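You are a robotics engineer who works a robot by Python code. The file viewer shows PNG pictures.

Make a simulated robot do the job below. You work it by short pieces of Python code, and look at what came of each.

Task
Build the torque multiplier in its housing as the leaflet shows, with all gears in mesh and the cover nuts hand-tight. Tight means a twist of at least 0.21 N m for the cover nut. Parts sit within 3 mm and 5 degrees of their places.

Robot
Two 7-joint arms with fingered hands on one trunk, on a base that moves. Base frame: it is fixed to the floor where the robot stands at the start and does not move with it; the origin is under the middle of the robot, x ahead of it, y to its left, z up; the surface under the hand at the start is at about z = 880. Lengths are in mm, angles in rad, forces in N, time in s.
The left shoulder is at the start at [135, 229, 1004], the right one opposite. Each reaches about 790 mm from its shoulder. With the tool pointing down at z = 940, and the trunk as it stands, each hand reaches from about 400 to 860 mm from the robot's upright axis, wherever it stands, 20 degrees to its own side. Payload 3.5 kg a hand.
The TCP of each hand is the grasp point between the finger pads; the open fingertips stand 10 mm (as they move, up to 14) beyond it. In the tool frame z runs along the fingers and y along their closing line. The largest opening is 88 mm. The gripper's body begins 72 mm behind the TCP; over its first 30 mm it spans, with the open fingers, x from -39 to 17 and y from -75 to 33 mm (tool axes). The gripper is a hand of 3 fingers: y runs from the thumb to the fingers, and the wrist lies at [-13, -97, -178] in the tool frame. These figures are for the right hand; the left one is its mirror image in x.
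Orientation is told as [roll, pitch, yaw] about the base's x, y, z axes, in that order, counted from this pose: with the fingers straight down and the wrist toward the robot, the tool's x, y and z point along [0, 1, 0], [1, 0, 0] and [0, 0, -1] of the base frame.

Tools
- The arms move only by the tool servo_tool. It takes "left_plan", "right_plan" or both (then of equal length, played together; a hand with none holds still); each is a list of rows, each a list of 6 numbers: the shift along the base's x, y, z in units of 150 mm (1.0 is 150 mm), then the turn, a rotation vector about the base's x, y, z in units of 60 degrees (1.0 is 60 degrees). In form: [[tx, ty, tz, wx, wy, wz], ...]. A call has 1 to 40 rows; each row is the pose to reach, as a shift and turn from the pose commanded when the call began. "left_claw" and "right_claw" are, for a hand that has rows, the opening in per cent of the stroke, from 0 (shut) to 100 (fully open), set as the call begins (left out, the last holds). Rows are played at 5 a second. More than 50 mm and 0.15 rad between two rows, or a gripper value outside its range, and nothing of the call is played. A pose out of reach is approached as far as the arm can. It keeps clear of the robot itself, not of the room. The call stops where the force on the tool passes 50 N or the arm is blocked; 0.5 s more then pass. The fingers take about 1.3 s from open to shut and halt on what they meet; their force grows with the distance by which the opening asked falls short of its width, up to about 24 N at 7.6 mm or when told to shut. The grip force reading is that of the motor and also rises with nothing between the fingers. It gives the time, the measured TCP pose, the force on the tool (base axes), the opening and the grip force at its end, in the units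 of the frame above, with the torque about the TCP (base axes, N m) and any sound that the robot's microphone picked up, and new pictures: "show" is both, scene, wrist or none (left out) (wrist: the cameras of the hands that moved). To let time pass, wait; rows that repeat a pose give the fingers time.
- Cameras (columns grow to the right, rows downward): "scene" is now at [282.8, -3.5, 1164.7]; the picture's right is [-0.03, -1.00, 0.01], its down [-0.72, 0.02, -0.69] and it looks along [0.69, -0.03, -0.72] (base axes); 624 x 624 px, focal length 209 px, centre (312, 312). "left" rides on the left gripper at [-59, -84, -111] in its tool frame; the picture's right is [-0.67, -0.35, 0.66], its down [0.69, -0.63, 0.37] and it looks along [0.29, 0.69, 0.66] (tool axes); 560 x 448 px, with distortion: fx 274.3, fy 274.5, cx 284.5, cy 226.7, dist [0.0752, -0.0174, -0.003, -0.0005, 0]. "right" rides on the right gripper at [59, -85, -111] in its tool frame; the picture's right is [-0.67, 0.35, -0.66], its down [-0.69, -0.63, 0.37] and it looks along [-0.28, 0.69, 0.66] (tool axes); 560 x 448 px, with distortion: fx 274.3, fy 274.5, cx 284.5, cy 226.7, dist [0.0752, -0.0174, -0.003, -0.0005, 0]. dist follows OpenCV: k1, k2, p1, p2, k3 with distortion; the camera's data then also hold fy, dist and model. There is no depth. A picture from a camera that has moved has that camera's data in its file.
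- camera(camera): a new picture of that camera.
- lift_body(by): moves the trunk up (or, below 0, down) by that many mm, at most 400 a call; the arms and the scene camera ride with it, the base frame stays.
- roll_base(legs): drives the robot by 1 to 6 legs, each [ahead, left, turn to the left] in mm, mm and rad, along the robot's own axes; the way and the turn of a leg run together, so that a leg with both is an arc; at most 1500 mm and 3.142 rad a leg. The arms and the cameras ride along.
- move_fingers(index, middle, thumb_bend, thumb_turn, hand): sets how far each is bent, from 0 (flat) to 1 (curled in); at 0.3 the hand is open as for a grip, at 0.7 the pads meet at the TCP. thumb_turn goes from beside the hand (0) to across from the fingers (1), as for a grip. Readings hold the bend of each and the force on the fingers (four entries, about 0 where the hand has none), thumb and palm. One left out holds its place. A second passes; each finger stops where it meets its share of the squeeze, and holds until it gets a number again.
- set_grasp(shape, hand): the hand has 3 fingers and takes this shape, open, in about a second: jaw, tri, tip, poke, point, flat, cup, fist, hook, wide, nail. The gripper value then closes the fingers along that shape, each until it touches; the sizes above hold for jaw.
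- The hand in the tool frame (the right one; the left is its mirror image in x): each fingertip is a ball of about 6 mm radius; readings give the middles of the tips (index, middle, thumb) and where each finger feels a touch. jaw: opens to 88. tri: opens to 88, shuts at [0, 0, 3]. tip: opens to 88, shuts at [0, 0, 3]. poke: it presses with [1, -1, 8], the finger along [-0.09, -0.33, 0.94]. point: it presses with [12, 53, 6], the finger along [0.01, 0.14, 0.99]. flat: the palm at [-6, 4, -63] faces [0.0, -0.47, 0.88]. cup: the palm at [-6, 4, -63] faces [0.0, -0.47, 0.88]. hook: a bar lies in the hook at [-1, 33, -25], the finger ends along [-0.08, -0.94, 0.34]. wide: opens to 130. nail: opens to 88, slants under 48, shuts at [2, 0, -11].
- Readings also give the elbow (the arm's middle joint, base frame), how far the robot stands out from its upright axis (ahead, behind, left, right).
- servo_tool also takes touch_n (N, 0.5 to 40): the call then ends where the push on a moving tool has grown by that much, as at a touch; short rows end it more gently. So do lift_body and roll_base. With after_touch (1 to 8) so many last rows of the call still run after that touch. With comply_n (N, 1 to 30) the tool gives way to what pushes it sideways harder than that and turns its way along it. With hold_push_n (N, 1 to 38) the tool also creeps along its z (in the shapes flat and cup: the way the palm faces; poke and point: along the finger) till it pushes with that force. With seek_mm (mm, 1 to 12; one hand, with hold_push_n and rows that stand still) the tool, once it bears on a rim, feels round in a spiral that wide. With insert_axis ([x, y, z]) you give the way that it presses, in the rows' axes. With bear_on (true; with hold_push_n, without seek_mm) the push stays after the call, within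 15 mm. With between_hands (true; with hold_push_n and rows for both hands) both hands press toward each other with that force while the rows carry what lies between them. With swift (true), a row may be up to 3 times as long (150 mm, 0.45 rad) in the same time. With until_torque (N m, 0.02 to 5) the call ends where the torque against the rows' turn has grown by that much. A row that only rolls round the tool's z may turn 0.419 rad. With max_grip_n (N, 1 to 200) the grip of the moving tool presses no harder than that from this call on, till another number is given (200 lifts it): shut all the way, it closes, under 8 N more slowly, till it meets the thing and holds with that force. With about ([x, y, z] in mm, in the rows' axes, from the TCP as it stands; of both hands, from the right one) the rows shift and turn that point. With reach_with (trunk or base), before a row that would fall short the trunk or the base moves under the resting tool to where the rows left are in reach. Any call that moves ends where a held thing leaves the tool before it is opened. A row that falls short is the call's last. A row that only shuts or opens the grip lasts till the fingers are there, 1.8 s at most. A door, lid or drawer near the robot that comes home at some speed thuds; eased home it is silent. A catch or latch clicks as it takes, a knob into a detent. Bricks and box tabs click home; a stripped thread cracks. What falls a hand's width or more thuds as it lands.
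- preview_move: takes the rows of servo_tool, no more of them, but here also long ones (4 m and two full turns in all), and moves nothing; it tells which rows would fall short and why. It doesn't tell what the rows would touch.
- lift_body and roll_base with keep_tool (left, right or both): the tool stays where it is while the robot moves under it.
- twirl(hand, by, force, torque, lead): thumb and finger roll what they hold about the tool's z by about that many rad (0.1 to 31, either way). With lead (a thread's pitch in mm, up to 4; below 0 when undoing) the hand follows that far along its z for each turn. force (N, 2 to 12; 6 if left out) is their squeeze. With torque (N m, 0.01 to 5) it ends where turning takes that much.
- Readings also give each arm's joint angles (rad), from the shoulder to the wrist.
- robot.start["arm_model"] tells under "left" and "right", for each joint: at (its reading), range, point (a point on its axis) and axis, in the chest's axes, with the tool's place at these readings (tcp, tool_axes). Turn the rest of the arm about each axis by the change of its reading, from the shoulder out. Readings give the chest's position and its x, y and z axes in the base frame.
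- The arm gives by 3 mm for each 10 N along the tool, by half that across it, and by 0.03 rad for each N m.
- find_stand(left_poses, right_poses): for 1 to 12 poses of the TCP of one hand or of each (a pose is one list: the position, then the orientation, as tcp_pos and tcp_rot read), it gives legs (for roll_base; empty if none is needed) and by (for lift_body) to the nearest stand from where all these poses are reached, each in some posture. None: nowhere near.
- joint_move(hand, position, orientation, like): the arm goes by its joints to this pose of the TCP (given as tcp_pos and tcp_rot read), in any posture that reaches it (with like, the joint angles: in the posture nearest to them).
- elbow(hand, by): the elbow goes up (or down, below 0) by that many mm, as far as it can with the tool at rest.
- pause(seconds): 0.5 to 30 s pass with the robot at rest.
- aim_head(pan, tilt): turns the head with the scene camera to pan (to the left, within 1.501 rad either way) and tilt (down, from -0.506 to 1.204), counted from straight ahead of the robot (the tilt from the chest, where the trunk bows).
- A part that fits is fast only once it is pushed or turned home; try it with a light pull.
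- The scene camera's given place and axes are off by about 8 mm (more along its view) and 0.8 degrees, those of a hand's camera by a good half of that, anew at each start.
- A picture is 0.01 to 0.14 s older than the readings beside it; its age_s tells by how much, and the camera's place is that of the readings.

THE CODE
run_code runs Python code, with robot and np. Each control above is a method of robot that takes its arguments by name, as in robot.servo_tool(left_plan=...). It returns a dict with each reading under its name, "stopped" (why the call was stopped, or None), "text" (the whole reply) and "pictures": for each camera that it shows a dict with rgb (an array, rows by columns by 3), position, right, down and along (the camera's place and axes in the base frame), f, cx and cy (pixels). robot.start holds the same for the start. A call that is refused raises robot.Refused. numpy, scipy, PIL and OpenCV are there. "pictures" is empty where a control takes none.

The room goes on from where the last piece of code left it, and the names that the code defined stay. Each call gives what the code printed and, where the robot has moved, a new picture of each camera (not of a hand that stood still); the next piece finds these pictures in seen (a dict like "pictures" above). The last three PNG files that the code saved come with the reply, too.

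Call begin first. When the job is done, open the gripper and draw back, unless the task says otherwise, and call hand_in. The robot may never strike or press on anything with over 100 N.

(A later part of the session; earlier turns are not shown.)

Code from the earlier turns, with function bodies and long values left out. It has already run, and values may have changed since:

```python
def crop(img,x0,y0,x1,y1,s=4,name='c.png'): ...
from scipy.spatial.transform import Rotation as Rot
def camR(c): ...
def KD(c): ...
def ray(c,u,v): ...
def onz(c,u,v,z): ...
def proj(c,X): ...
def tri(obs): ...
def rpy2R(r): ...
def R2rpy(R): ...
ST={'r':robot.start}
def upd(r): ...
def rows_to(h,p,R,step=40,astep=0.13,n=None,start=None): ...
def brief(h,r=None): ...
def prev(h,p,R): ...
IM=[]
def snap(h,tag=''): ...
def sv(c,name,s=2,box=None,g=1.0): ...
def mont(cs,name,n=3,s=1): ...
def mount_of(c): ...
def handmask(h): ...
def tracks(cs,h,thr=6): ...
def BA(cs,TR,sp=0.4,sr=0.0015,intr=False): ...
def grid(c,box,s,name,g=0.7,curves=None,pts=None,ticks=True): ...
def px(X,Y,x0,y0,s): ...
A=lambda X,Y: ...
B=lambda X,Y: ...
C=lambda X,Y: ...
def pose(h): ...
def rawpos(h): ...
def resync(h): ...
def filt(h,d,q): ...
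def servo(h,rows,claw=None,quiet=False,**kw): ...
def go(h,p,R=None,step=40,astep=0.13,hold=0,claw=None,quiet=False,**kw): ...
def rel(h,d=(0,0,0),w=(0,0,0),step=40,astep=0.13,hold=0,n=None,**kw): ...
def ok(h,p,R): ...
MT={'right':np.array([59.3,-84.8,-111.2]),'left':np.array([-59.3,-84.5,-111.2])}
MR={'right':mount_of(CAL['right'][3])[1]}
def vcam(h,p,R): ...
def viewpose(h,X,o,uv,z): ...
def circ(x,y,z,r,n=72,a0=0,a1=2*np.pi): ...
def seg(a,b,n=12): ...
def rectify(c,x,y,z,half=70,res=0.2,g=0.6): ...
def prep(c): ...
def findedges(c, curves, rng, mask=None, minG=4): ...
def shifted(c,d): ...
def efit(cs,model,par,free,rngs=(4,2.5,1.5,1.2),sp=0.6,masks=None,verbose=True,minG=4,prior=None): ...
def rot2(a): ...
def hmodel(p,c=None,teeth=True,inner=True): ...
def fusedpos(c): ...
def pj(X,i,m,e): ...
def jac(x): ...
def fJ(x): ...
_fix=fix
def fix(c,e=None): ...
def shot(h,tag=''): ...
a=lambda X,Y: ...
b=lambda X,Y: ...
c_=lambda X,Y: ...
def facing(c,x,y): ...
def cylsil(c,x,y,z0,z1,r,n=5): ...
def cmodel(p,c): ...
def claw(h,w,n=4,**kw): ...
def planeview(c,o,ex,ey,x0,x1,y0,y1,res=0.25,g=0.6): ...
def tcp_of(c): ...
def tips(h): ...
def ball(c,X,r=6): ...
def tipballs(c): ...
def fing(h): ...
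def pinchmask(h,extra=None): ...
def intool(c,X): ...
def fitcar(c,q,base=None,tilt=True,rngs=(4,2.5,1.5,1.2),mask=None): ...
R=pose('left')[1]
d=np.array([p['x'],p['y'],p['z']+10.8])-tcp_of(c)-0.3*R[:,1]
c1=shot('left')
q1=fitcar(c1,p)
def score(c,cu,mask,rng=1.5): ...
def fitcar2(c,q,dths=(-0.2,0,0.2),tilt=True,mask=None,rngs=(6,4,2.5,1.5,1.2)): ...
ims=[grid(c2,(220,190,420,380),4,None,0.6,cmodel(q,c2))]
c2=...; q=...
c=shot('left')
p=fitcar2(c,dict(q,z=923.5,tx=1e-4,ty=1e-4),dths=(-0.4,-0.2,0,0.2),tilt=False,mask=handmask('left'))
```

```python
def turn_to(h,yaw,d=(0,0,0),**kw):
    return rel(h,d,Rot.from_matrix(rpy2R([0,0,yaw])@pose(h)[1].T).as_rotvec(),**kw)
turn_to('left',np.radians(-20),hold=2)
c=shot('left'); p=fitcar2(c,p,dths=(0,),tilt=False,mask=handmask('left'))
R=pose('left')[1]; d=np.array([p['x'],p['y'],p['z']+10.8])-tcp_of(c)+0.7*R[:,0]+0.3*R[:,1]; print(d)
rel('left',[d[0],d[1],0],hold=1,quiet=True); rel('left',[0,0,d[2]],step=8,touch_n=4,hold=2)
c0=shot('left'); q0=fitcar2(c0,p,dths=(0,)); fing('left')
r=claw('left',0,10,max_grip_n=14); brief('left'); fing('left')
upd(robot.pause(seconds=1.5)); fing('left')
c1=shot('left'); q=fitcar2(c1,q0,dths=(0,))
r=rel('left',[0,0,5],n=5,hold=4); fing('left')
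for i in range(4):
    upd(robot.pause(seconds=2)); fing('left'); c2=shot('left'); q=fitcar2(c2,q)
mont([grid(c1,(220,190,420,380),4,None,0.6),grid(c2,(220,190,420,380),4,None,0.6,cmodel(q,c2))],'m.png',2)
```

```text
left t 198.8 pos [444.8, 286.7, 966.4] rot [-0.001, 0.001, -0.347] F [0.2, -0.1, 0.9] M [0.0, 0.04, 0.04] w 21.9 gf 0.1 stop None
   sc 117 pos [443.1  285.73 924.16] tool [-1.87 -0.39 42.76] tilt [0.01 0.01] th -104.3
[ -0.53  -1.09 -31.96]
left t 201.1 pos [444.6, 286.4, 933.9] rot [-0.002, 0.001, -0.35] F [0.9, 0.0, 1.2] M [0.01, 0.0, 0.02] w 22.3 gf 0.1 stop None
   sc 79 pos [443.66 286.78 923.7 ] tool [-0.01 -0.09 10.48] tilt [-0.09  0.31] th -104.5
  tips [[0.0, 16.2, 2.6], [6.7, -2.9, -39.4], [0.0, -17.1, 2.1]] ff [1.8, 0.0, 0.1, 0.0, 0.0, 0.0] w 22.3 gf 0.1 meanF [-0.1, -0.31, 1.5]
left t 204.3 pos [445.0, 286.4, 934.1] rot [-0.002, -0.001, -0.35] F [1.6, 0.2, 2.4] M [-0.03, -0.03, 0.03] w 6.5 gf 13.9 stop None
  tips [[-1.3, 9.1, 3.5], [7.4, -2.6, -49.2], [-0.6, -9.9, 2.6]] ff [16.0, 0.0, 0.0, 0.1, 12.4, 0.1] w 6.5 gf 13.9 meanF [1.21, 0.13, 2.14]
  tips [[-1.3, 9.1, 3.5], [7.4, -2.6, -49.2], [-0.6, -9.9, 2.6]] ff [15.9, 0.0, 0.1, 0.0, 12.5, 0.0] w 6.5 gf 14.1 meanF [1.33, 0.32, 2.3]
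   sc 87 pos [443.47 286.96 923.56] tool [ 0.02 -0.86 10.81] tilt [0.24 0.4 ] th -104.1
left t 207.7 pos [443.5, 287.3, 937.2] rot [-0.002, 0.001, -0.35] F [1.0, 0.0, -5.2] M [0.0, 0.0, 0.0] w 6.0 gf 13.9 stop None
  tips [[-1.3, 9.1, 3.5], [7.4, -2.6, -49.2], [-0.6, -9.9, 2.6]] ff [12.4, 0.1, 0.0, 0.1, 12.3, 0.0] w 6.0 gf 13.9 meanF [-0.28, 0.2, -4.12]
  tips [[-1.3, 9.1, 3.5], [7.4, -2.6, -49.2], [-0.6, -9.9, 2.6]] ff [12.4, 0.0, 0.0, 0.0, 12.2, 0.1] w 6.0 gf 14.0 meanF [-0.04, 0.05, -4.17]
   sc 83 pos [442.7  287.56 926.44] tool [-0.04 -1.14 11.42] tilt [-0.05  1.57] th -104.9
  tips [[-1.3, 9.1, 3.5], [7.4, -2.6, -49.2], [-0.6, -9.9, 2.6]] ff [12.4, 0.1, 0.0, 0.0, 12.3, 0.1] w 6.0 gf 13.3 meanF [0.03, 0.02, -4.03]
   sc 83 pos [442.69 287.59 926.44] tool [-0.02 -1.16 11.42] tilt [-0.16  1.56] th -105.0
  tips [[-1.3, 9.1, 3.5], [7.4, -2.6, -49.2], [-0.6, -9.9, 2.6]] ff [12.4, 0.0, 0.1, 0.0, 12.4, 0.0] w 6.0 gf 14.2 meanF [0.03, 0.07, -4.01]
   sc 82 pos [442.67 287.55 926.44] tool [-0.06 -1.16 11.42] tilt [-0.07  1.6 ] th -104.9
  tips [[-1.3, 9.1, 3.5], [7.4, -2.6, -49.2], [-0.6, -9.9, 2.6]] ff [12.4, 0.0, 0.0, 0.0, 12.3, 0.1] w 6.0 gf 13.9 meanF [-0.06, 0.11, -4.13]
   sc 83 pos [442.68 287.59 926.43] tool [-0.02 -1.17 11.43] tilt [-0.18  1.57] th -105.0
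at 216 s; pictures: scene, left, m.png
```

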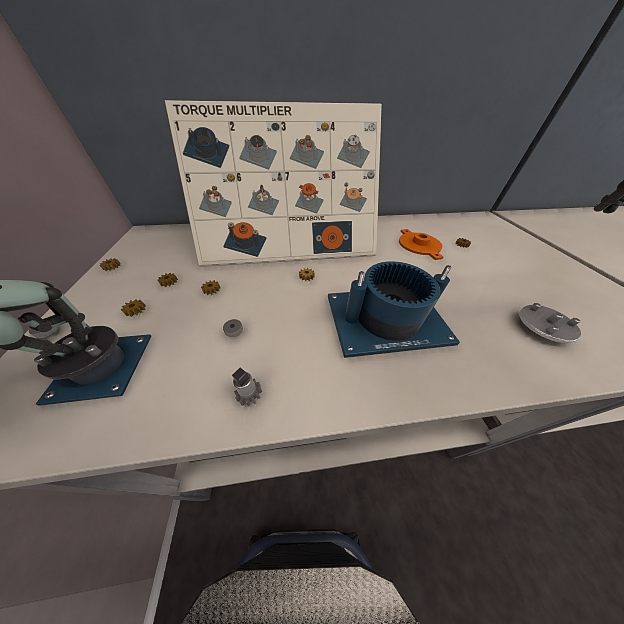

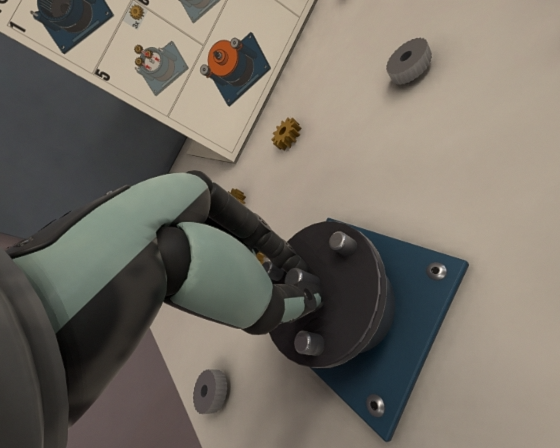

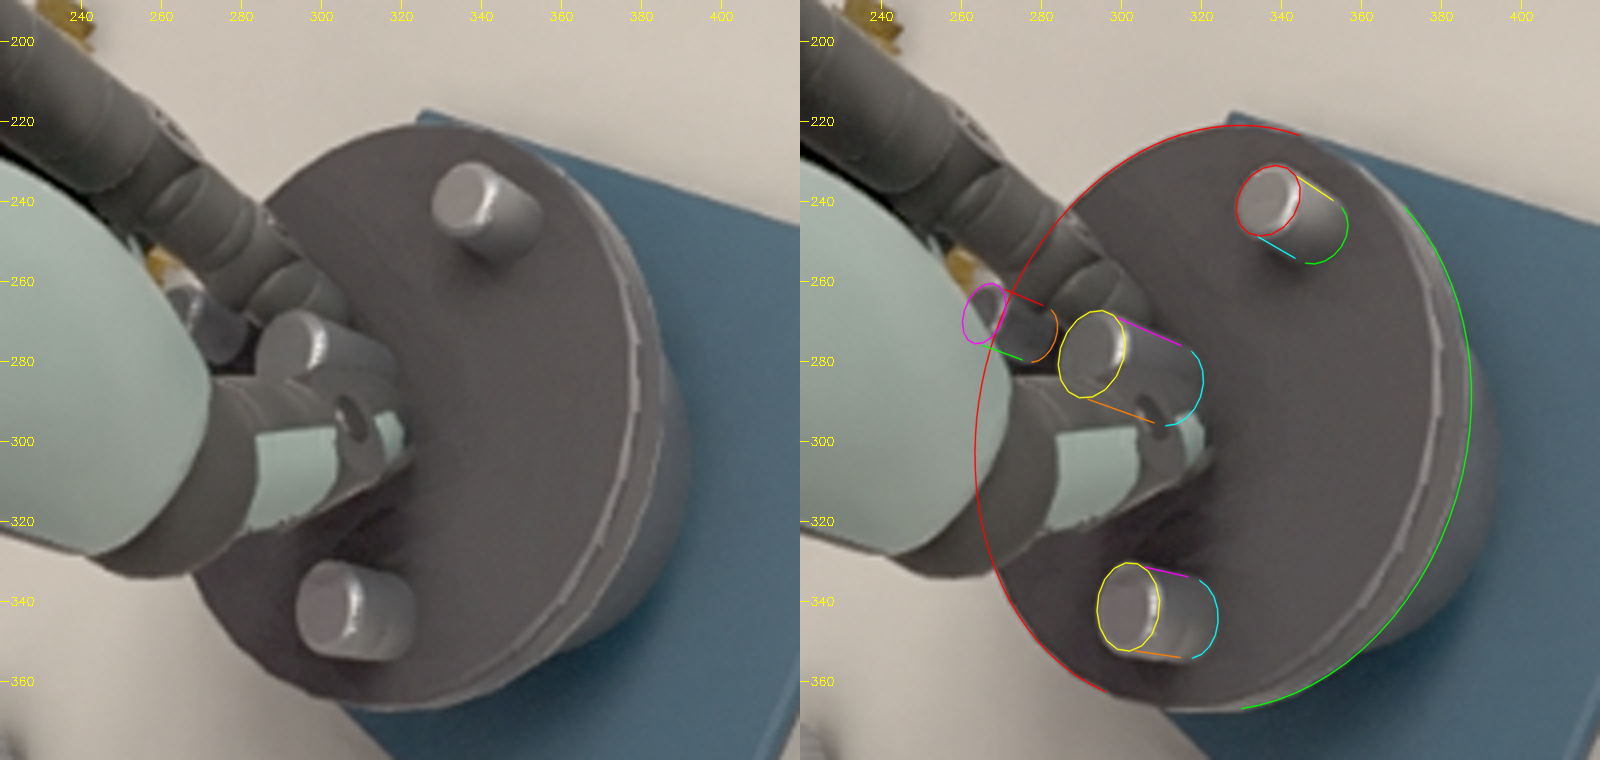

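```python
def smooth(h,d,w=(0,0,0),n=None,vmax=20,hold=2,**kw):
    d=np.array(d,float);w=np.array(w,float)
    if n is None: n=int(min(38,max(3,np.ceil(1.5*np.linalg.norm(d)/vmax),np.ceil(1.5*np.linalg.norm(w)/0.1))))
    s=np.arange(1,n+1)/n; s=3*s**2-2*s**3
    rows=[np.r_[d*k/150,w*k/(np.pi/3)] for k in s]; rows+=[rows[-1]]*hold
    return servo(h,rows,**kw)
def sgo(h,p,yaw=None,R=None,**kw):
    p0,Rn=pose(h)
    if yaw is not None: R=rpy2R([0,0,yaw])
    w=np.zeros(3) if R is None else Rot.from_matrix(R@Rn.T).as_rotvec()
    return smooth(h,np.array(p,float)-p0,w,**kw)
def carry(q,c_old,c_new):
    # predict part params in new picture assuming fixed in tool
    X=intool(c_old,[q['x'],q['y'],q['z']]); Rn=c_new['raw']['tcp'][1]; Ro=c_old['raw']['tcp'][1]
    Y=tcp_of(c_new)+Rn@X; Rp=Rot.from_rotvec([q.get('tx',0),q.get('ty',0),0]).as_matrix()@rot2(q['th']); Rp=Rn@Ro.T@Rp
    z=Rp[:,2]; ax=np.cross([0,0,1],z); s=np.linalg.norm(ax); w=ax/(s+1e-12)*np.arcsin(s)
    Rz=Rot.from_rotvec(w).as_matrix().T@Rp
    return dict(q,x=Y[0],y=Y[1],z=Y[2],tx=w[0]+1e-6,ty=w[1]+1e-6,th=np.arctan2(Rz[1,0],Rz[0,0]))
smooth('left',[0,0,48],vmax=5,hold=3); fing('left')
c3=shot('left'); q=fitcar2(c3,carry(q,c2,c3),dths=(0,)); s=snap('scene')
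grid(s,(0,240,170,420),5,'b.png',0.6); grid(c3,(240,190,480,420),4,'a.png',0.6)
```

```text
left t 218.2 pos [442.5, 284.5, 971.0] rot [-0.002, 0.001, -0.35] F [-0.3, 0.3, 0.1] M [-0.03, 0.02, 0.0] w 0.0 gf 8.2 stop stopped in row 11 (left hand): the held thing left the tool; the commanded pose is now the measured one
  tips [[-2.1, 3.7, 3.5], [7.1, -3.1, -40.4], [-0.6, -6.3, 2.8]] ff [0.0, 0.0, 0.0, 0.0, 0.0, 0.0] w 0.0 gf 8.2 meanF [-0.06, 0.11, -4.13]
   sc 14 pos [442.33 283.39 963.82] tool [-2.37 -0.17  7.21] tilt [-2.3  -7.86] th -105.0
at 218 s; pictures: scene, left, b.png, a.png
```

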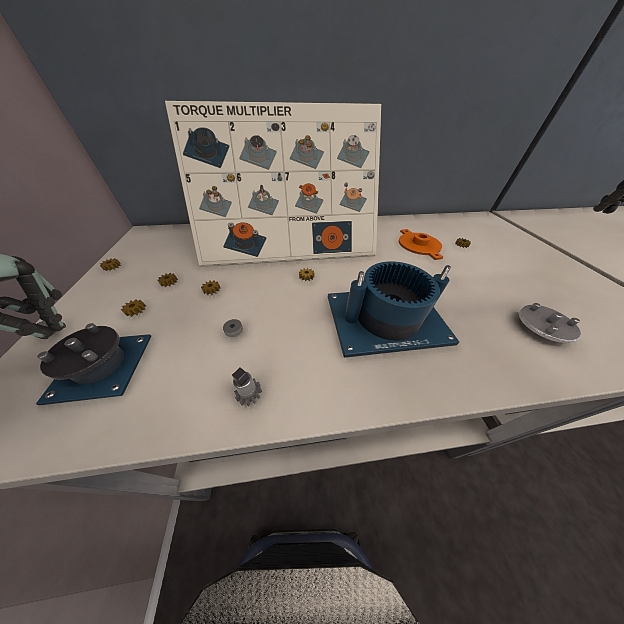

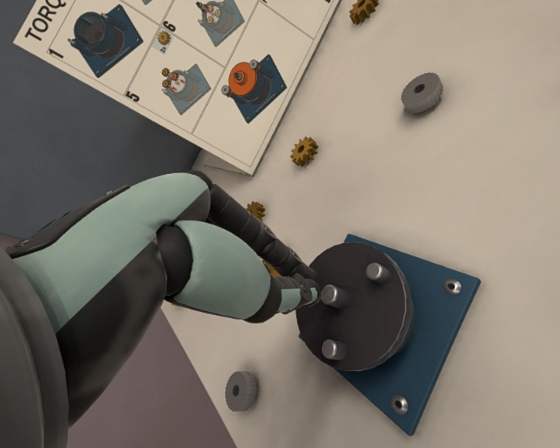

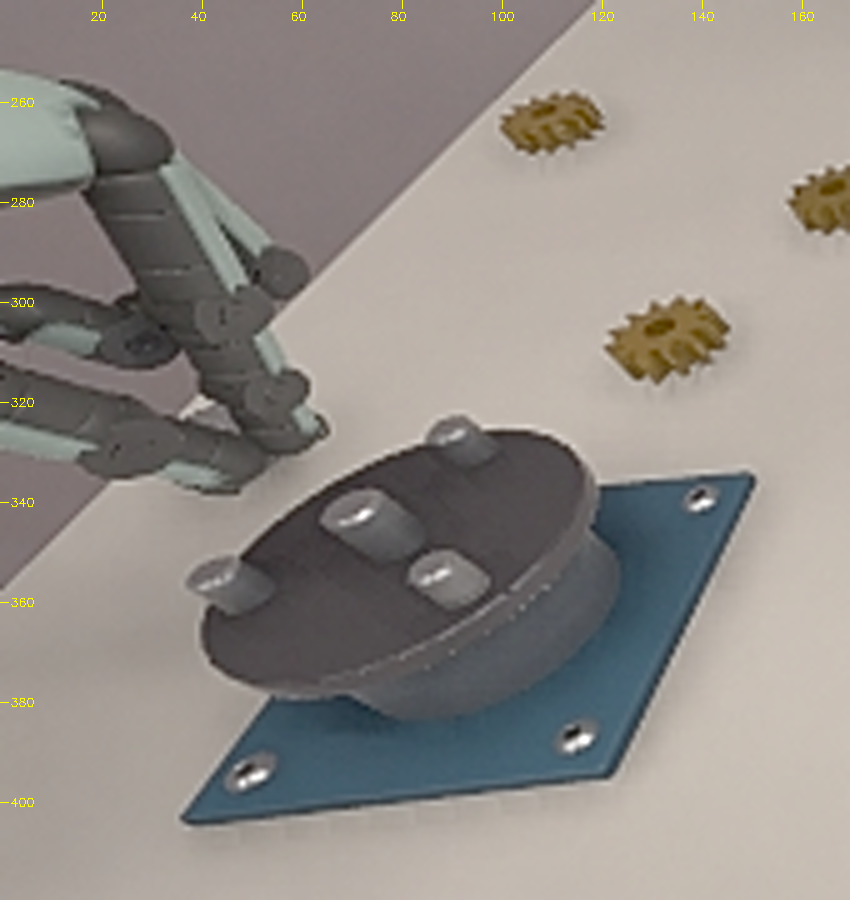

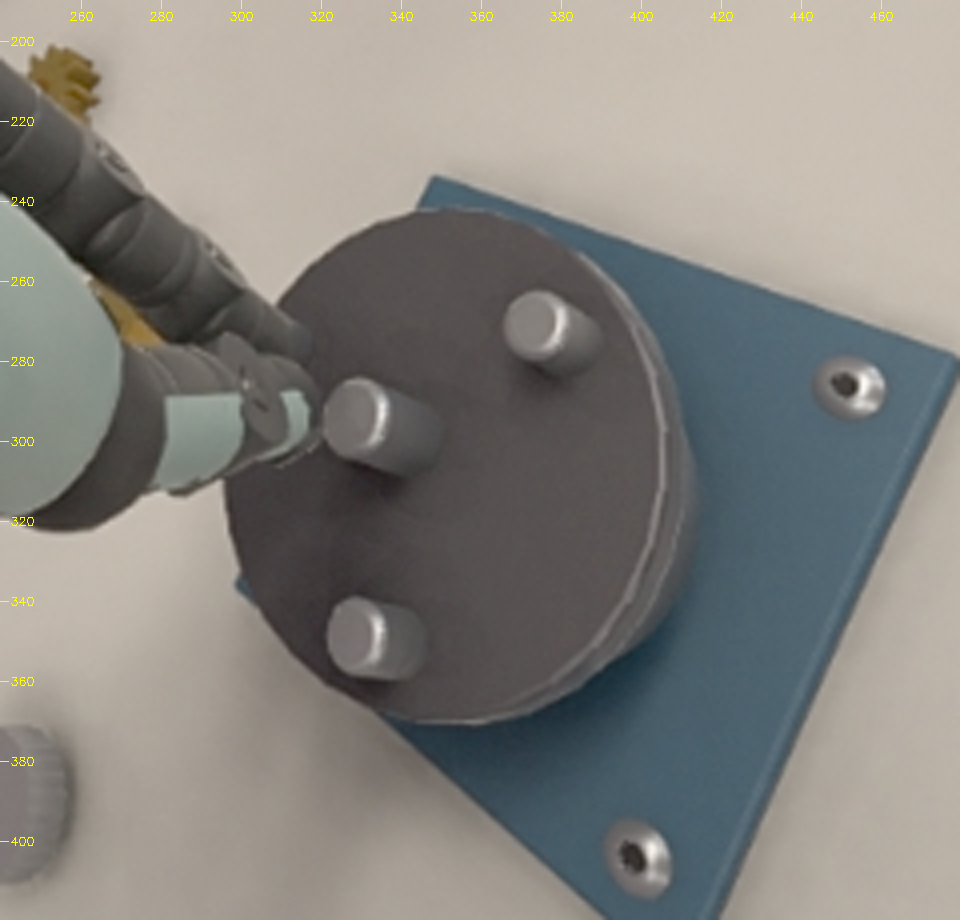

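```python
claw('left',21,8); fing('left')
c=shot('left'); p=fitcar2(c,dict(q,x=443,y=287,z=923.5,th=np.radians(-120),tx=1e-4,ty=1e-4),dths=(-0.2,-0.1,0,0.1),tilt=False,mask=handmask('left'))
grid(c,(240,190,440,380),5,'a.png',0.6,cmodel(p,c)+tipballs(c))
print(ST['r']['left_joint angles'],ST['r']['chest position'])
```

```text
tips [[0.0, 16.0, 3.0], [7.0, -3.4, -39.2], [0.2, -16.4, 2.9]] ff [0.1, 0.0, 0.0, 0.0, 0.0, 0.0] w 18.7 gf 0.1 meanF [0.06, 0.03, 0.15]
   sc 104 pos [443.87 287.22 923.54] tool [ 1.84  0.   47.48] tilt [0.01 0.01] th -118.4
[2.175, 2.04, -1.278, 2.342, 2.238, -1.426, 0.927] [83.2, -0.3, 982.8]
at 221 s; pictures: scene, left, a.png
```

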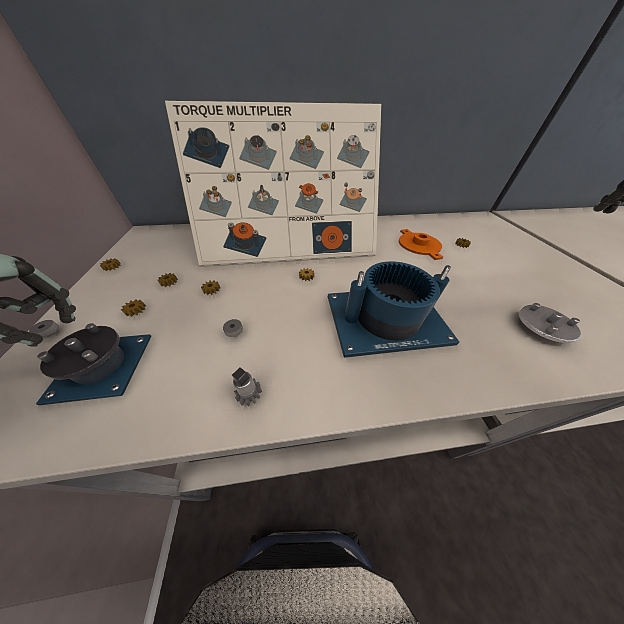

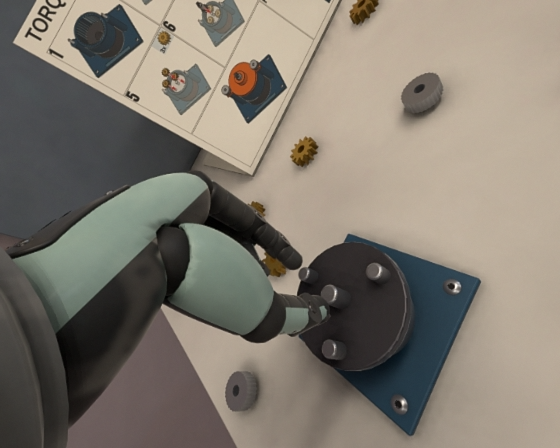

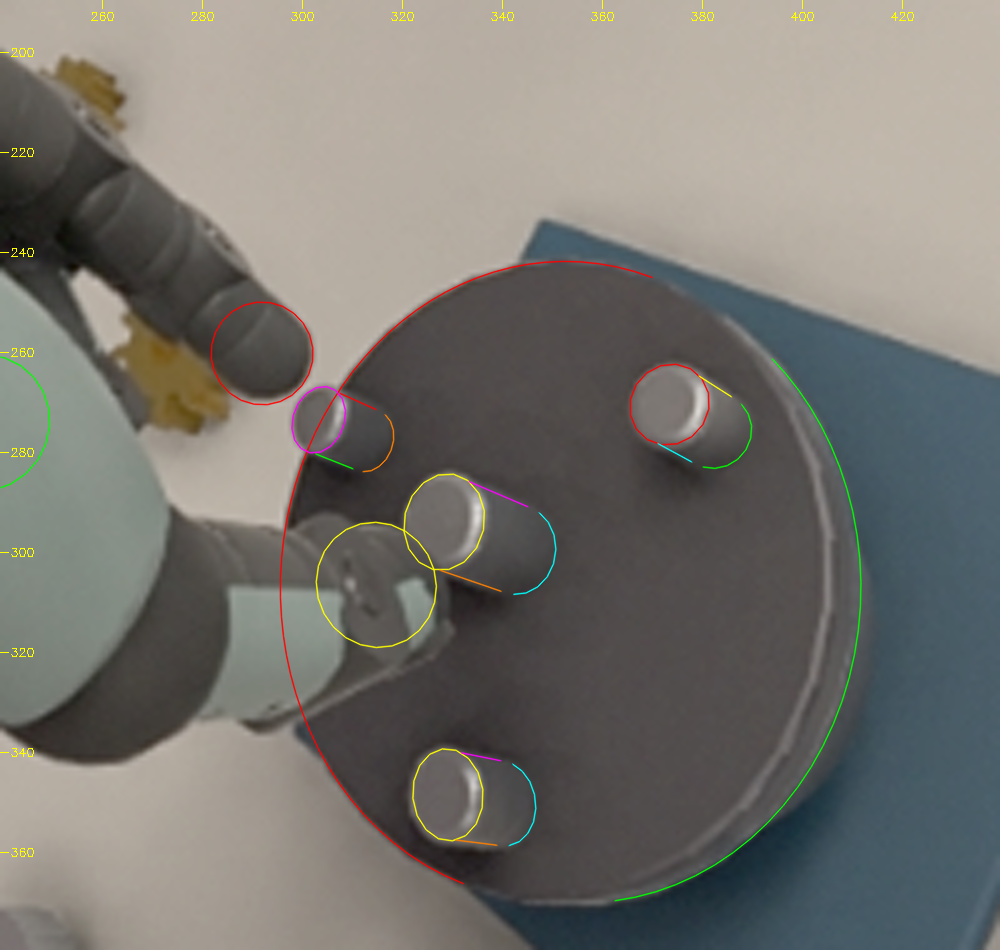

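```python
def grab_post(h,p,yaw,grip=14,dz=11.3,ox=0.7):
    turn_to(h,np.radians(yaw),hold=2,quiet=True)
    c=shot(h); p=fitcar2(c,p,dths=(0,),tilt=False,mask=handmask(h))
    sx=1 if h=='left' else -1
    R=pose(h)[1]; off=sx*ox*R[:,0]+0.6*R[:,1]; d=np.array([p['x'],p['y'],p['z']+dz])-tcp_of(c)+off
    rel(h,[d[0],d[1],0],hold=1,quiet=True); rel(h,[0,0,d[2]+1],step=8,touch_n=4,hold=2,quiet=True)
    c0=shot(h); q0=fitcar2(c0,p,dths=(0,),tilt=False); d=np.array([q0['x'],q0['y'],q0['z']+dz])-tcp_of(c0)+off
    rel(h,d,hold=2,quiet=True); c0=shot(h); q0=fitcar2(c0,q0,dths=(0,),tilt=False); fing(h)
    r=claw(h,0,10,max_grip_n=grip); brief(h); upd(robot.pause(seconds=1)); fing(h)
    c1=shot(h); return c1,fitcar2(c1,q0,dths=(0,))
c2,q=grab_post('left',p,-28.4)
SS=[]
for i in range(5):
    r=rel('left',[0,0,4],n=3,hold=3,quiet=True); fing('left'); c3=shot('left'); q=fitcar2(c3,carry(q,c2,c3),dths=(0,)); c2=c3; SS.append(snap('scene'))
    F=np.array(r['left_mean force'])
    if r['stopped'] or np.hypot(*F[:2])>1.2 or F[2]<-5.2 or np.hypot(q['tx'],q['ty'])>0.06: break
mont([grid(s,(0,270,170,420),3,None,0.6) for s in SS],'m.png')
```

```text
sc 110 pos [442.78 287.26 923.33] tool [ 1.02 -0.66 47.61] tilt [0.01 0.01] th -118.3
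   sc 85 pos [443.38 287.22 923.81] tool [-1.   -0.49 12.22] tilt [0.01 0.01] th -118.7
   sc 84 pos [443.43 286.84 923.73] tool [-0.87 -0.57 11.04] tilt [0.01 0.01] th -118.7
  tips [[0.0, 16.0, 3.0], [7.0, -3.4, -39.2], [0.2, -16.4, 2.9]] ff [0.0, 0.0, 0.0, 0.0, 0.0, 0.0] w 18.7 gf 0.1 meanF [0.26, -0.44, 0.26]
left t 227.6 pos [443.7, 288.1, 934.6] rot [0.001, 0.0, -0.489] F [-1.0, 0.8, 0.3] M [-0.01, 0.0, -0.03] w 7.8 gf 14.0 stop None
  tips [[-0.7, 8.6, 3.3], [6.6, -2.4, -49.2], [-0.4, -8.8, 2.8]] ff [12.9, 0.1, 0.0, 0.0, 14.2, 0.0] w 7.8 gf 14.1 meanF [-0.8, 0.75, -0.05]
   sc 87 pos [443.82 286.67 923.69] tool [-1.06  0.04 10.87] tilt [0.35 0.03] th -118.6
  tips [[-0.7, 8.6, 3.3], [6.6, -2.4, -49.2], [-0.4, -8.8, 2.8]] ff [13.0, 0.1, 0.0, 0.1, 12.9, 0.0] w 7.8 gf 14.1 meanF [0.24, 0.18, -3.94]
   sc 92 pos [444.05 287.03 926.96] tool [-1.23  0.01 11.34] tilt [1.07 0.81] th -118.6
  tips [[-0.7, 8.6, 3.3], [6.6, -2.4, -49.2], [-0.4, -8.8, 2.8]] ff [12.9, 0.0, 0.0, 0.0, 13.0, 0.1] w 7.6 gf 13.9 meanF [0.13, 0.16, -4.34]
   sc 89 pos [443.66 287.37 931.49] tool [-0.94 -0.02 11.19] tilt [1.18 0.78] th -118.4
  tips [[-5.0, 9.6, 3.0], [6.6, -2.4, -49.2], [-0.4, -8.8, 2.8]] ff [11.6, 0.0, 0.1, 0.1, 11.5, 0.0] w 7.7 gf 13.8 meanF [-0.19, 0.07, -3.99]
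   sc 66 pos [444.99 285.84 935.15] tool [-1.38  1.72 11.77] tilt [-2.94  9.68] th -123.2
at 233 s; pictures: scene, left, m.png
```

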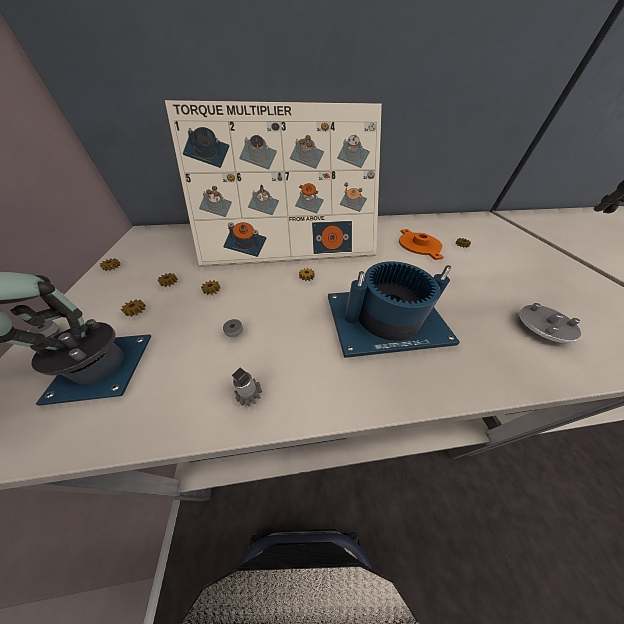

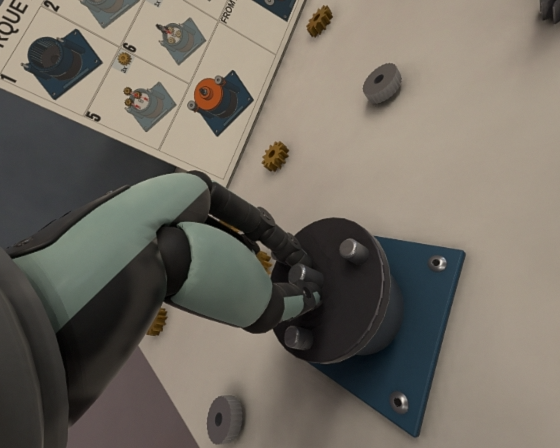

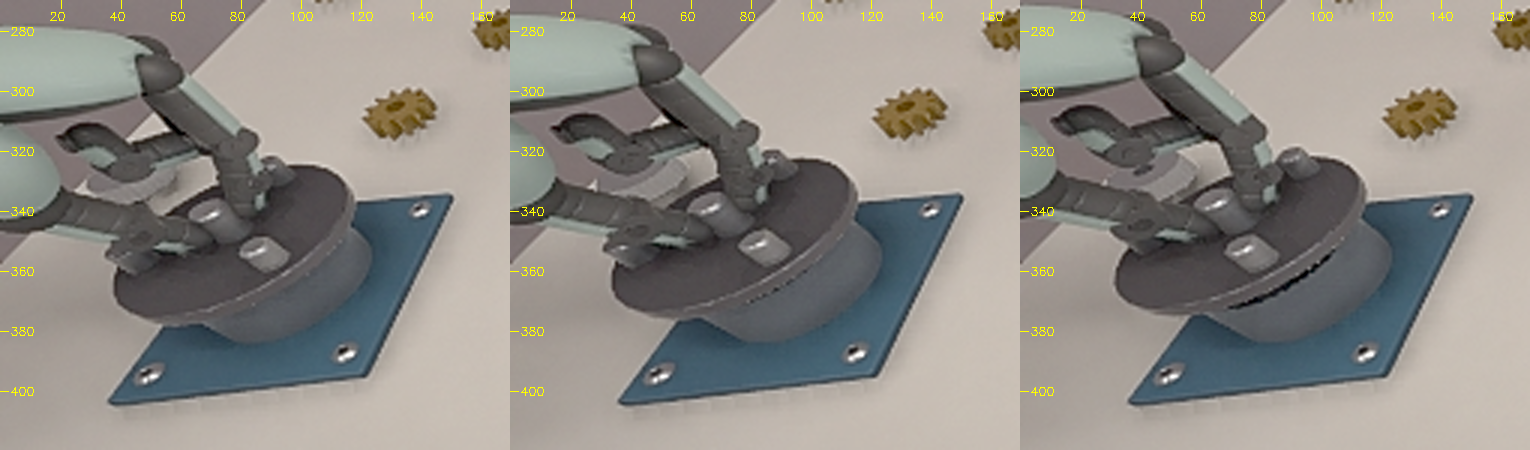

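```python
r=upd(robot.pause(seconds=0.5)); fing('left')
r=rel('left',[0,0,-11],n=6,hold=2); fing('left'); claw('left',21,7); rel('left',[0,0,30],step=10,quiet=True,hold=1)
c=shot('left'); p=fitcar2(c,dict(q,x=443,y=287,z=923.5,tx=1e-4,ty=1e-4),dths=(-0.2,-0.1,0,0.1,0.2),tilt=False,mask=handmask('left'))
grid(c,(240,190,440,380),4,'a.png',0.6,cmodel(p,c)+tipballs(c))
```

```text
tips [[-5.0, 9.6, 3.0], [6.6, -2.4, -49.2], [-0.4, -8.8, 2.8]] ff [11.5, 0.1, 0.1, 0.1, 11.5, 0.0] w 7.7 gf 13.9 meanF [0.15, -0.16, -4.19]
left t 234.8 pos [444.3, 288.1, 935.3] rot [0.001, 0.0, -0.489] F [0.1, 1.4, -2.8] M [0.01, 0.0, 0.01] w 6.1 gf 14.4 stop None
  tips [[-1.9, 8.9, 2.9], [6.6, -2.4, -49.2], [-3.3, -10.3, 3.4]] ff [12.8, 0.1, 0.1, 0.0, 13.8, 0.0] w 6.1 gf 14.4 meanF [-0.15, 1.33, -3.19]
   sc 116 pos [443.22 286.45 922.86] tool [-1.68 -0.49 42.27] tilt [0.01 0.01] th -111.6
at 238 s; pictures: scene, left, a.png
```

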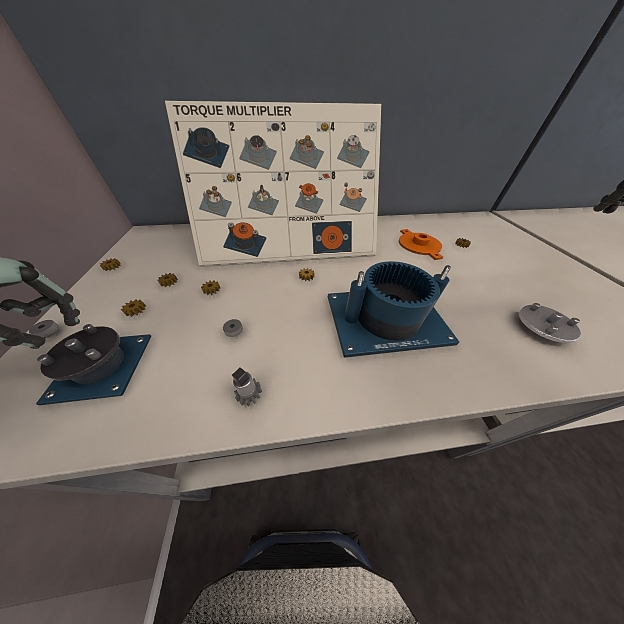

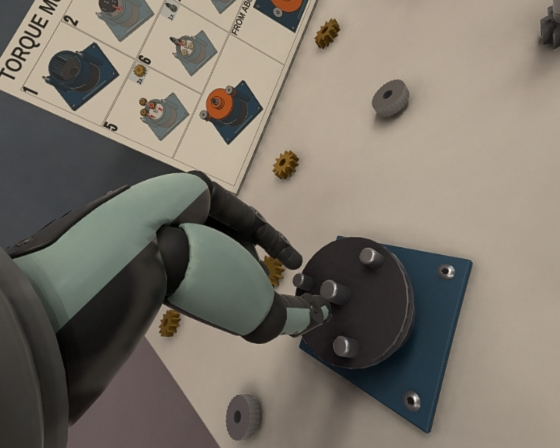

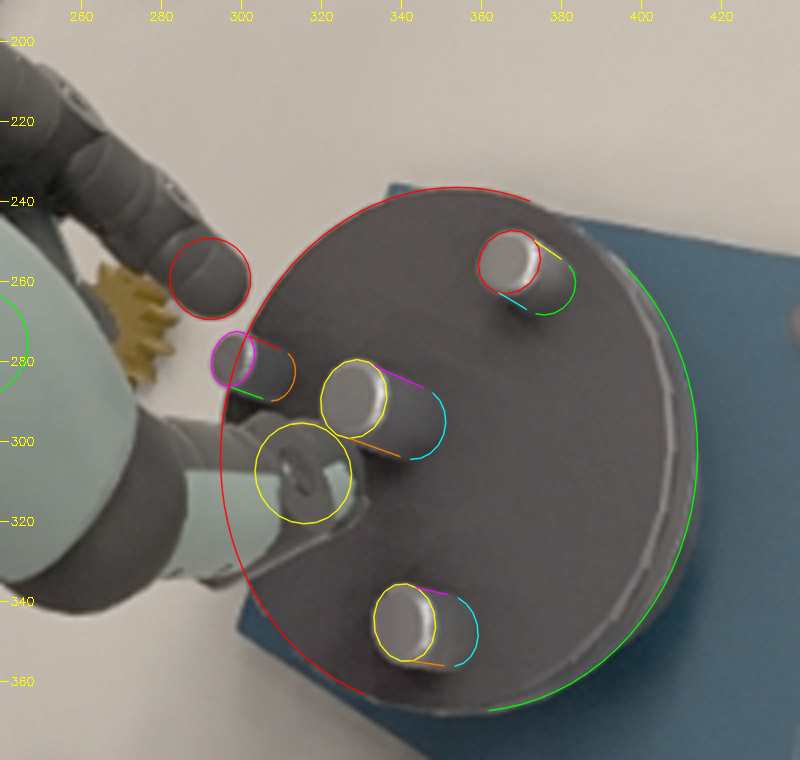

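```python
c2,q=grab_post('left',p,-25,grip=8)
for dz in [4,4,4,-8,8,-8,8]:
    r=rel('left',[0,0,dz],n=3,hold=3,quiet=True); fing('left'); c3=shot('left'); q=fitcar2(c3,carry(q,c2,c3),dths=(0,)); c2=c3
    F=np.array(r['left_mean force'])
    if r['stopped'] or np.hypot(*F[:2])>1.2 or F[2]<-5.2 or np.hypot(q['tx'],q['ty'])>0.08 or intool(c3,[q['x'],q['y'],q['z']])[2]>13.5: break
```

```text
sc 116 pos [442.15 286.8  923.24] tool [-1.18 -1.27 42.9 ] tilt [0.01 0.01] th -111.5
   sc 86 pos [443.3  286.3  922.91] tool [-1.29 -0.53 11.85] tilt [0.01 0.01] th -111.7
   sc 81 pos [442.92 286.18 923.71] tool [-0.4  -0.21 10.92] tilt [0.01 0.01] th -111.8
  tips [[0.0, 17.3, 3.9], [8.3, -3.3, -39.8], [0.2, -17.1, 2.9]] ff [0.0, 0.0, 0.0, 0.1, 0.0, 0.0] w 19.1 gf 0.1 meanF [0.14, 0.2, 0.25]
left t 244.1 pos [443.6, 285.3, 935.7] rot [-0.001, -0.001, -0.444] F [0.6, 0.1, -0.5] M [0.03, -0.01, -0.02] w 4.7 gf 8.0 stop None
  tips [[-1.1, 10.8, 3.9], [6.8, -2.4, -48.9], [0.4, -10.6, 3.8]] ff [10.1, 0.0, 0.1, 0.0, 7.7, 0.0] w 4.7 gf 8.6 meanF [0.68, -0.14, 0.19]
   sc 86 pos [442.93 286.03 923.63] tool [-0.45 -0.32 11.05] tilt [0.47 0.18] th -111.4
  tips [[-1.1, 10.8, 3.9], [6.8, -2.4, -48.9], [0.4, -10.6, 3.8]] ff [7.5, 0.1, 0.1, 0.0, 7.3, 0.0] w 4.9 gf 8.0 meanF [-0.07, 0.19, -4.18]
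   sc 88 pos [442.58 286.47 926.05] tool [-0.72 -0.61 11.84] tilt [1.07 1.44] th -112.0
  tips [[-1.1, 10.8, 3.9], [6.8, -2.4, -48.9], [-1.5, -10.6, 2.4]] ff [7.4, 0.0, 0.1, 0.0, 7.3, 0.0] w 4.9 gf 8.1 meanF [-0.08, 0.14, -4.55]
   sc 88 pos [442.44 286.35 930.55] tool [-0.99 -0.5  11.73] tilt [1.2  1.23] th -110.5
  tips [[-1.1, 10.8, 3.9], [6.8, -2.4, -48.9], [-1.5, -10.6, 2.4]] ff [7.4, 0.1, 0.0, 0.1, 7.3, 0.0] w 4.9 gf 8.2 meanF [-0.24, 0.08, -4.38]
   sc 89 pos [442.6  284.99 934.93] tool [-1.07 -0.48 11.79] tilt [1.13 1.21] th -110.5
  tips [[-1.1, 8.5, 4.2], [6.8, -2.4, -48.9], [-1.5, -10.6, 2.4]] ff [7.6, 0.0, 0.0, 0.1, 7.5, 0.1] w 4.8 gf 8.1 meanF [0.21, 0.02, -3.99]
   sc 89 pos [442.46 284.84 926.84] tool [-1.36 -0.59 12.05] tilt [0.75 1.48] th -110.3
  tips [[-1.1, 8.5, 4.2], [6.8, -2.4, -48.9], [-1.5, -10.6, 2.4]] ff [7.7, 0.0, 0.0, 0.0, 7.4, 0.0] w 4.8 gf 7.9 meanF [-0.16, 0.02, -4.29]
   sc 87 pos [441.97 285.66 935.25] tool [-1.12 -0.73 12.01] tilt [1.18 1.41] th -110.2
  tips [[-1.1, 8.5, 4.2], [6.8, -2.4, -48.9], [-1.5, -10.6, 2.4]] ff [7.6, 0.0, 0.0, 0.0, 7.5, 0.1] w 4.8 gf 8.1 meanF [0.0, -0.17, -4.23]
   sc 88 pos [442.7  285.97 926.9 ] tool [-0.76 -0.37 11.72] tilt [0.85 1.35] th -110.2
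  tips [[-1.1, 8.5, 4.2], [6.8, -2.4, -48.9], [-1.5, -10.6, 2.4]] ff [7.6, 0.0, 0.0, 0.0, 7.5, 0.0] w 4.8 gf 7.5 meanF [-0.12, -0.39, -3.8]
   sc 86 pos [441.75 286.44 934.21] tool [-1.26 -0.71 12.12] tilt [0.85 1.57] th -110.1
at 254 s; pictures: scene, left
```

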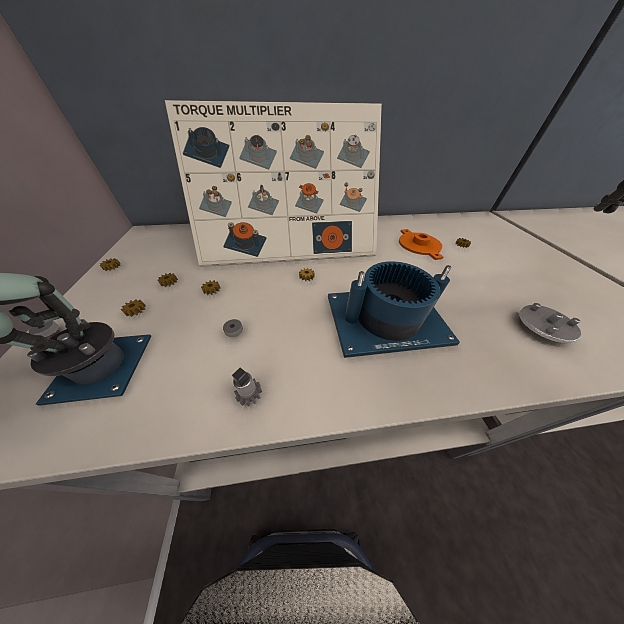

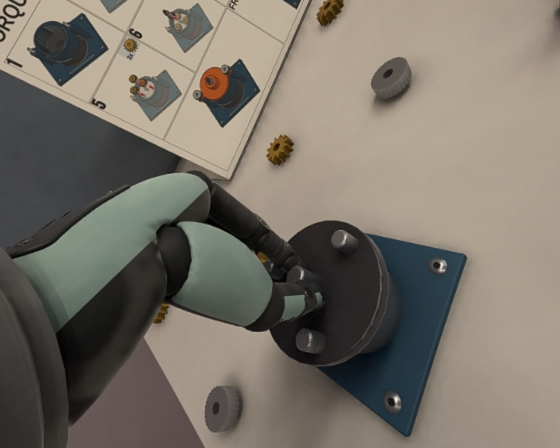

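```python
for h in('left','right'):
    Ms=Rot.from_matrix([mount_of(c)[1] for c in IM if c['hand']==h]); m=Ms.mean(); print(h,len(Ms),(Ms*m.inv()).as_rotvec().std(0)*1000,np.degrees((Rot.from_matrix(MR[h])*m.inv()).magnitude())); MR[h]=m.as_matrix()
    T=np.array([mount_of(c)[0] for c in IM if c['hand']==h]); print(T.mean(0),T.std(0))
def fix(c,e=None):
    d=dict(c); h=c['hand']
    Rf=Rot.from_matrix([c['tcp'][1],camR(c).T@MR[h]]).mean().as_matrix()
    d['position']=fusedpos(c); d['right'],d['down'],d['along']=MR[h]@Rf.T
    pt=d['position']-Rf@MT[h]
    d=_fix(d,e); d['raw']=dict(c,tcp=(pt,Rf)); d['p']=pt; d['R']=Rf; return d
def tcp_of(c): return c['p']
def intool(c,X): return c['R'].T@(np.array(X)-c['p'])
c2=shot('left'); q=fitcar2(c2,q,dths=(0,))
def track():
    global c2,q
    c3=shot(c2['hand']); q=fitcar2(c3,carry(q,c2,c3),dths=(0,)); c2=c3
SS=[]
for dz in [8,8,10,12]:
    r=smooth('left',[0,0,dz],n=5,hold=3,quiet=True); fing('left'); track(); SS.append(snap('scene'))
    F=np.array(r['left_mean force'])
    if r['stopped'] or np.hypot(*F[:2])>1.2 or F[2]<-5.2 or np.hypot(q['tx'],q['ty'])>0.08 or intool(c2,[q['x'],q['y'],q['z']])[2]>13.5: break
mont([grid(s,(0,260,170,420),4,None,0.6) for s in SS],'m.png',2)
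```

```text
left 75 [1.49 1.18 1.03] 0.19285090578639813
[ -57.98  -84.58 -111.2 ] [0.73 0.65 0.82]
right 23 [1.24 1.1  1.41] 0.14806830917132924
[  59.07  -84.67 -111.29] [0.92 1.09 0.71]
   sc 87 pos [441.89 286.42 934.32] tool [-1.18 -0.44 11.89] tilt [0.82 1.49] th -110.1
  tips [[-1.1, 8.5, 4.2], [6.8, -2.4, -48.9], [-1.5, -10.6, 2.4]] ff [7.6, 0.0, 0.0, 0.0, 7.5, 0.1] w 4.8 gf 8.5 meanF [-0.02, 0.22, -4.35]
   sc 87 pos [442.3  285.61 941.67] tool [-1.15 -0.45 11.91] tilt [1.13 1.43] th -109.9
  tips [[-1.1, 8.5, 4.2], [6.8, -2.4, -48.9], [-1.7, -11.5, 3.2]] ff [7.6, 0.0, 0.1, 0.1, 7.6, 0.0] w 5.8 gf 8.0 meanF [-0.09, -0.07, -3.77]
   sc 87 pos [441.84 286.7  949.91] tool [-0.98 -0.94 11.79] tilt [0.91 0.87] th -111.0
  tips [[-1.1, 8.5, 4.2], [6.8, -2.4, -48.9], [-1.7, -11.5, 3.2]] ff [7.5, 0.0, 0.0, 0.1, 7.4, 0.1] w 5.7 gf 8.4 meanF [-0.12, -0.03, -4.5]
   sc 88 pos [441.87 286.82 961.28] tool [-0.91 -0.91 11.79] tilt [1.16 0.87] th -111.1
  tips [[-1.1, 8.5, 4.2], [6.8, -2.4, -48.9], [-1.2, -10.5, 2.3]] ff [7.4, 0.0, 0.0, 0.0, 7.4, 0.0] w 4.8 gf 7.9 meanF [0.14, 0.01, -3.96]
   sc 85 pos [442.41 286.38 972.35] tool [-0.84 -0.95 12.07] tilt [1.35 1.33] th -111.1
at 261 s; pictures: scene, left, m.png
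```

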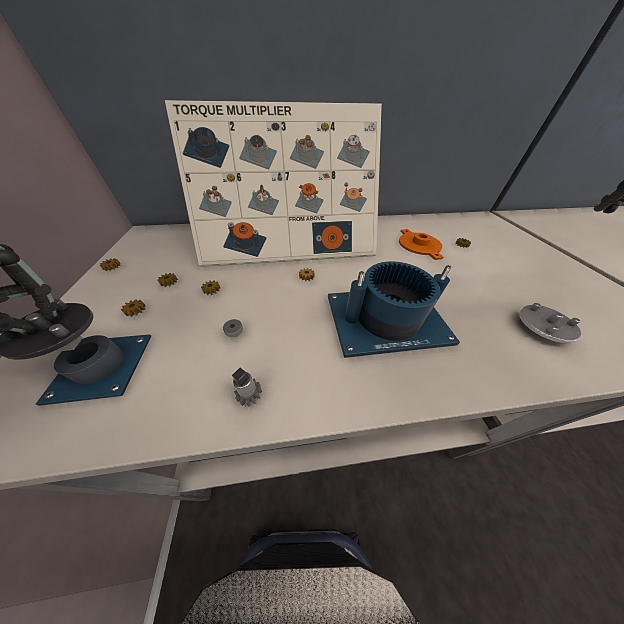

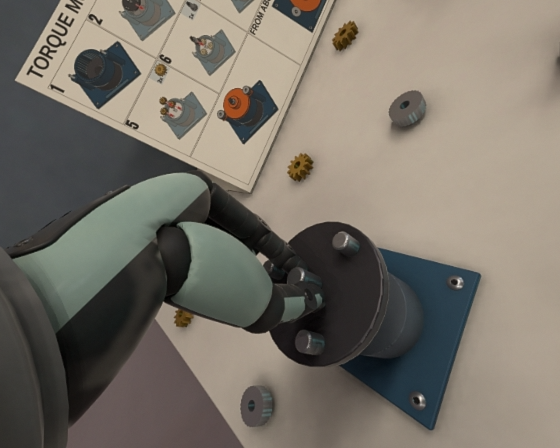

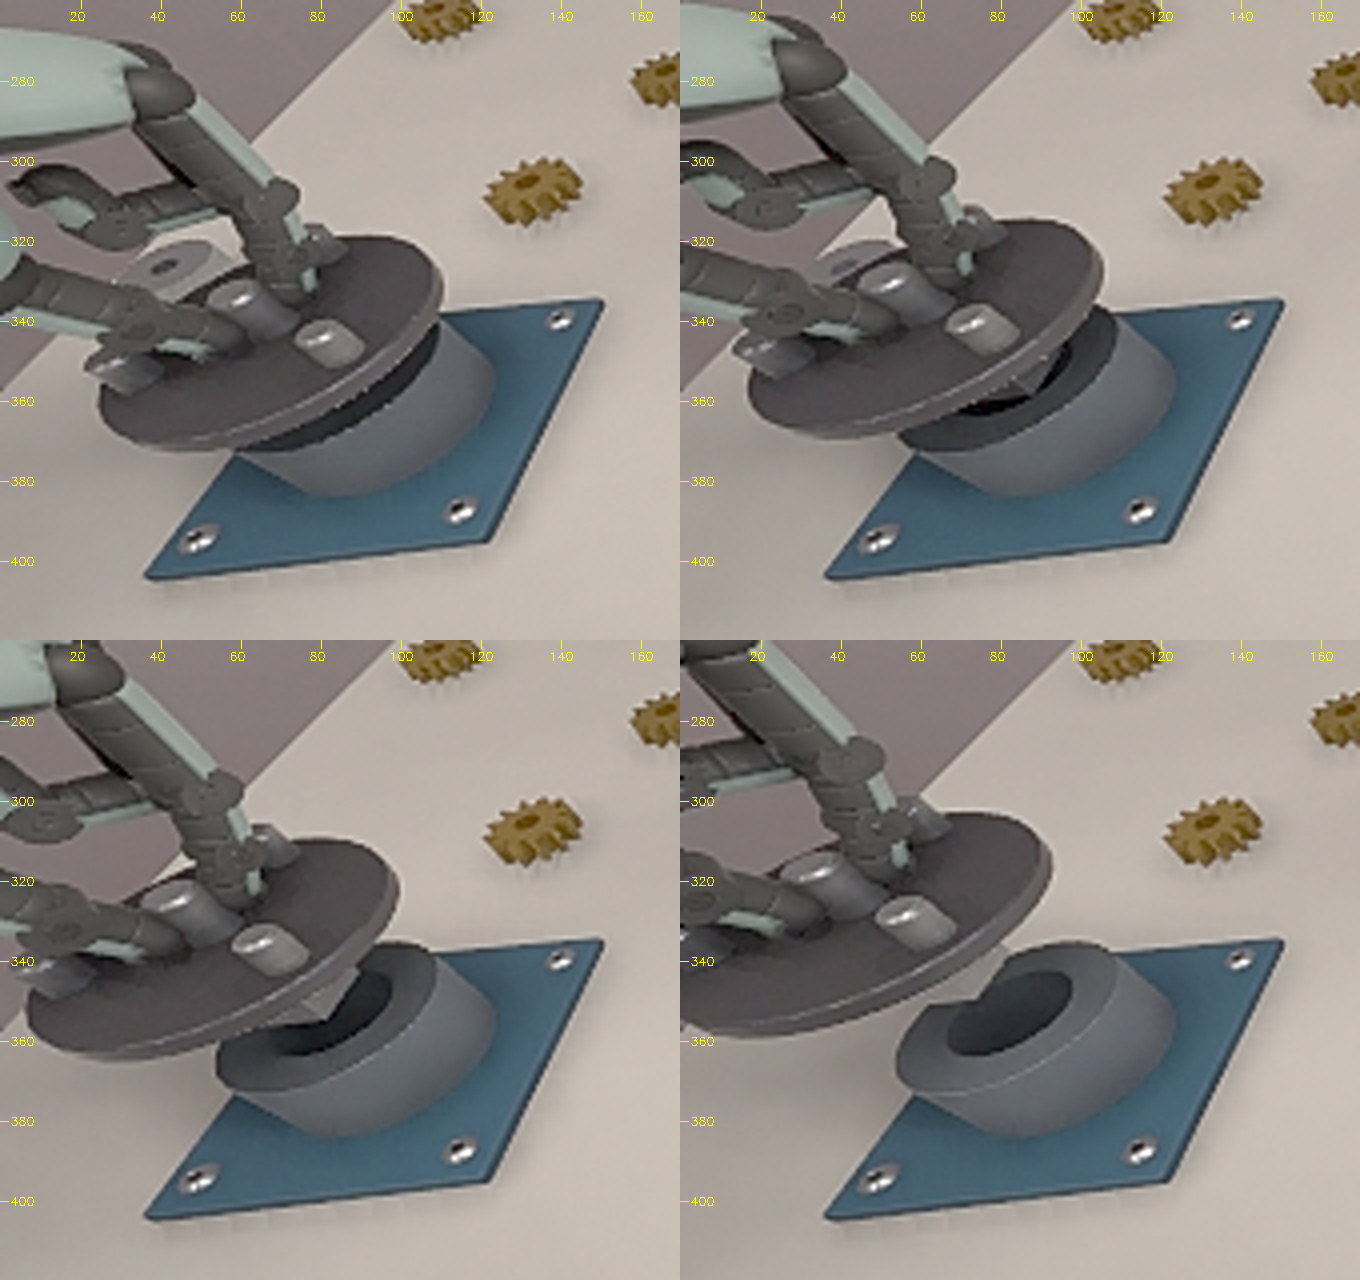

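```python
def okgrip(r,lim=13.5):
    return not(r['stopped'] or np.hypot(q['tx'],q['ty'])>0.09 or intool(c2,[q['x'],q['y'],q['z']])[2]>lim)
print(prev('left',[532,-155,1050],[0,0,np.radians(12)]).split('\n')[0])
for tgt,yaw in [([470,190,988],-20),([505,30,988],-10),([515,0,1050],0)]:
    r=sgo('left',tgt,np.radians(yaw),vmax=12,hold=3,quiet=True); fing('left'); track()
    if not okgrip(r): break
s=snap('scene'); grid(s,(200,140,460,360),4,'a.png',0.6)
```

```text
every row is in reach
  tips [[-1.1, 8.5, 4.2], [6.8, -2.4, -48.9], [-1.2, -11.2, 3.7]] ff [7.5, 0.1, 0.0, 0.1, 7.3, 0.1] w 4.8 gf 7.3 meanF [-0.04, -0.02, -3.58]
   sc 84 pos [470.1  189.52 975.37] tool [-0.8  -0.44 12.97] tilt [1.72 1.13] th -103.9
  tips [[-0.3, 8.8, 3.1], [6.8, -2.4, -48.9], [-1.2, -11.2, 3.7]] ff [8.1, 0.0, 0.0, 0.0, 8.1, 0.1] w 5.7 gf 7.6 meanF [0.06, 0.17, -4.08]
   sc 85 pos [504.66  30.36 973.69] tool [-0.55 -0.37 13.27] tilt [ 1.36 -0.3 ] th -95.6
  tips [[-0.3, 8.8, 3.1], [6.8, -2.4, -48.9], [-1.2, -11.2, 3.7]] ff [8.1, 0.0, 0.1, 0.1, 8.1, 0.0] w 5.8 gf 7.4 meanF [0.12, -0.08, -4.11]
   sc 83 pos [ 515.21   -0.49 1036.33] tool [-0.6  -0.44 13.28] tilt [1.65 0.52] th -85.2
at 272 s; pictures: scene, left, a.png
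```

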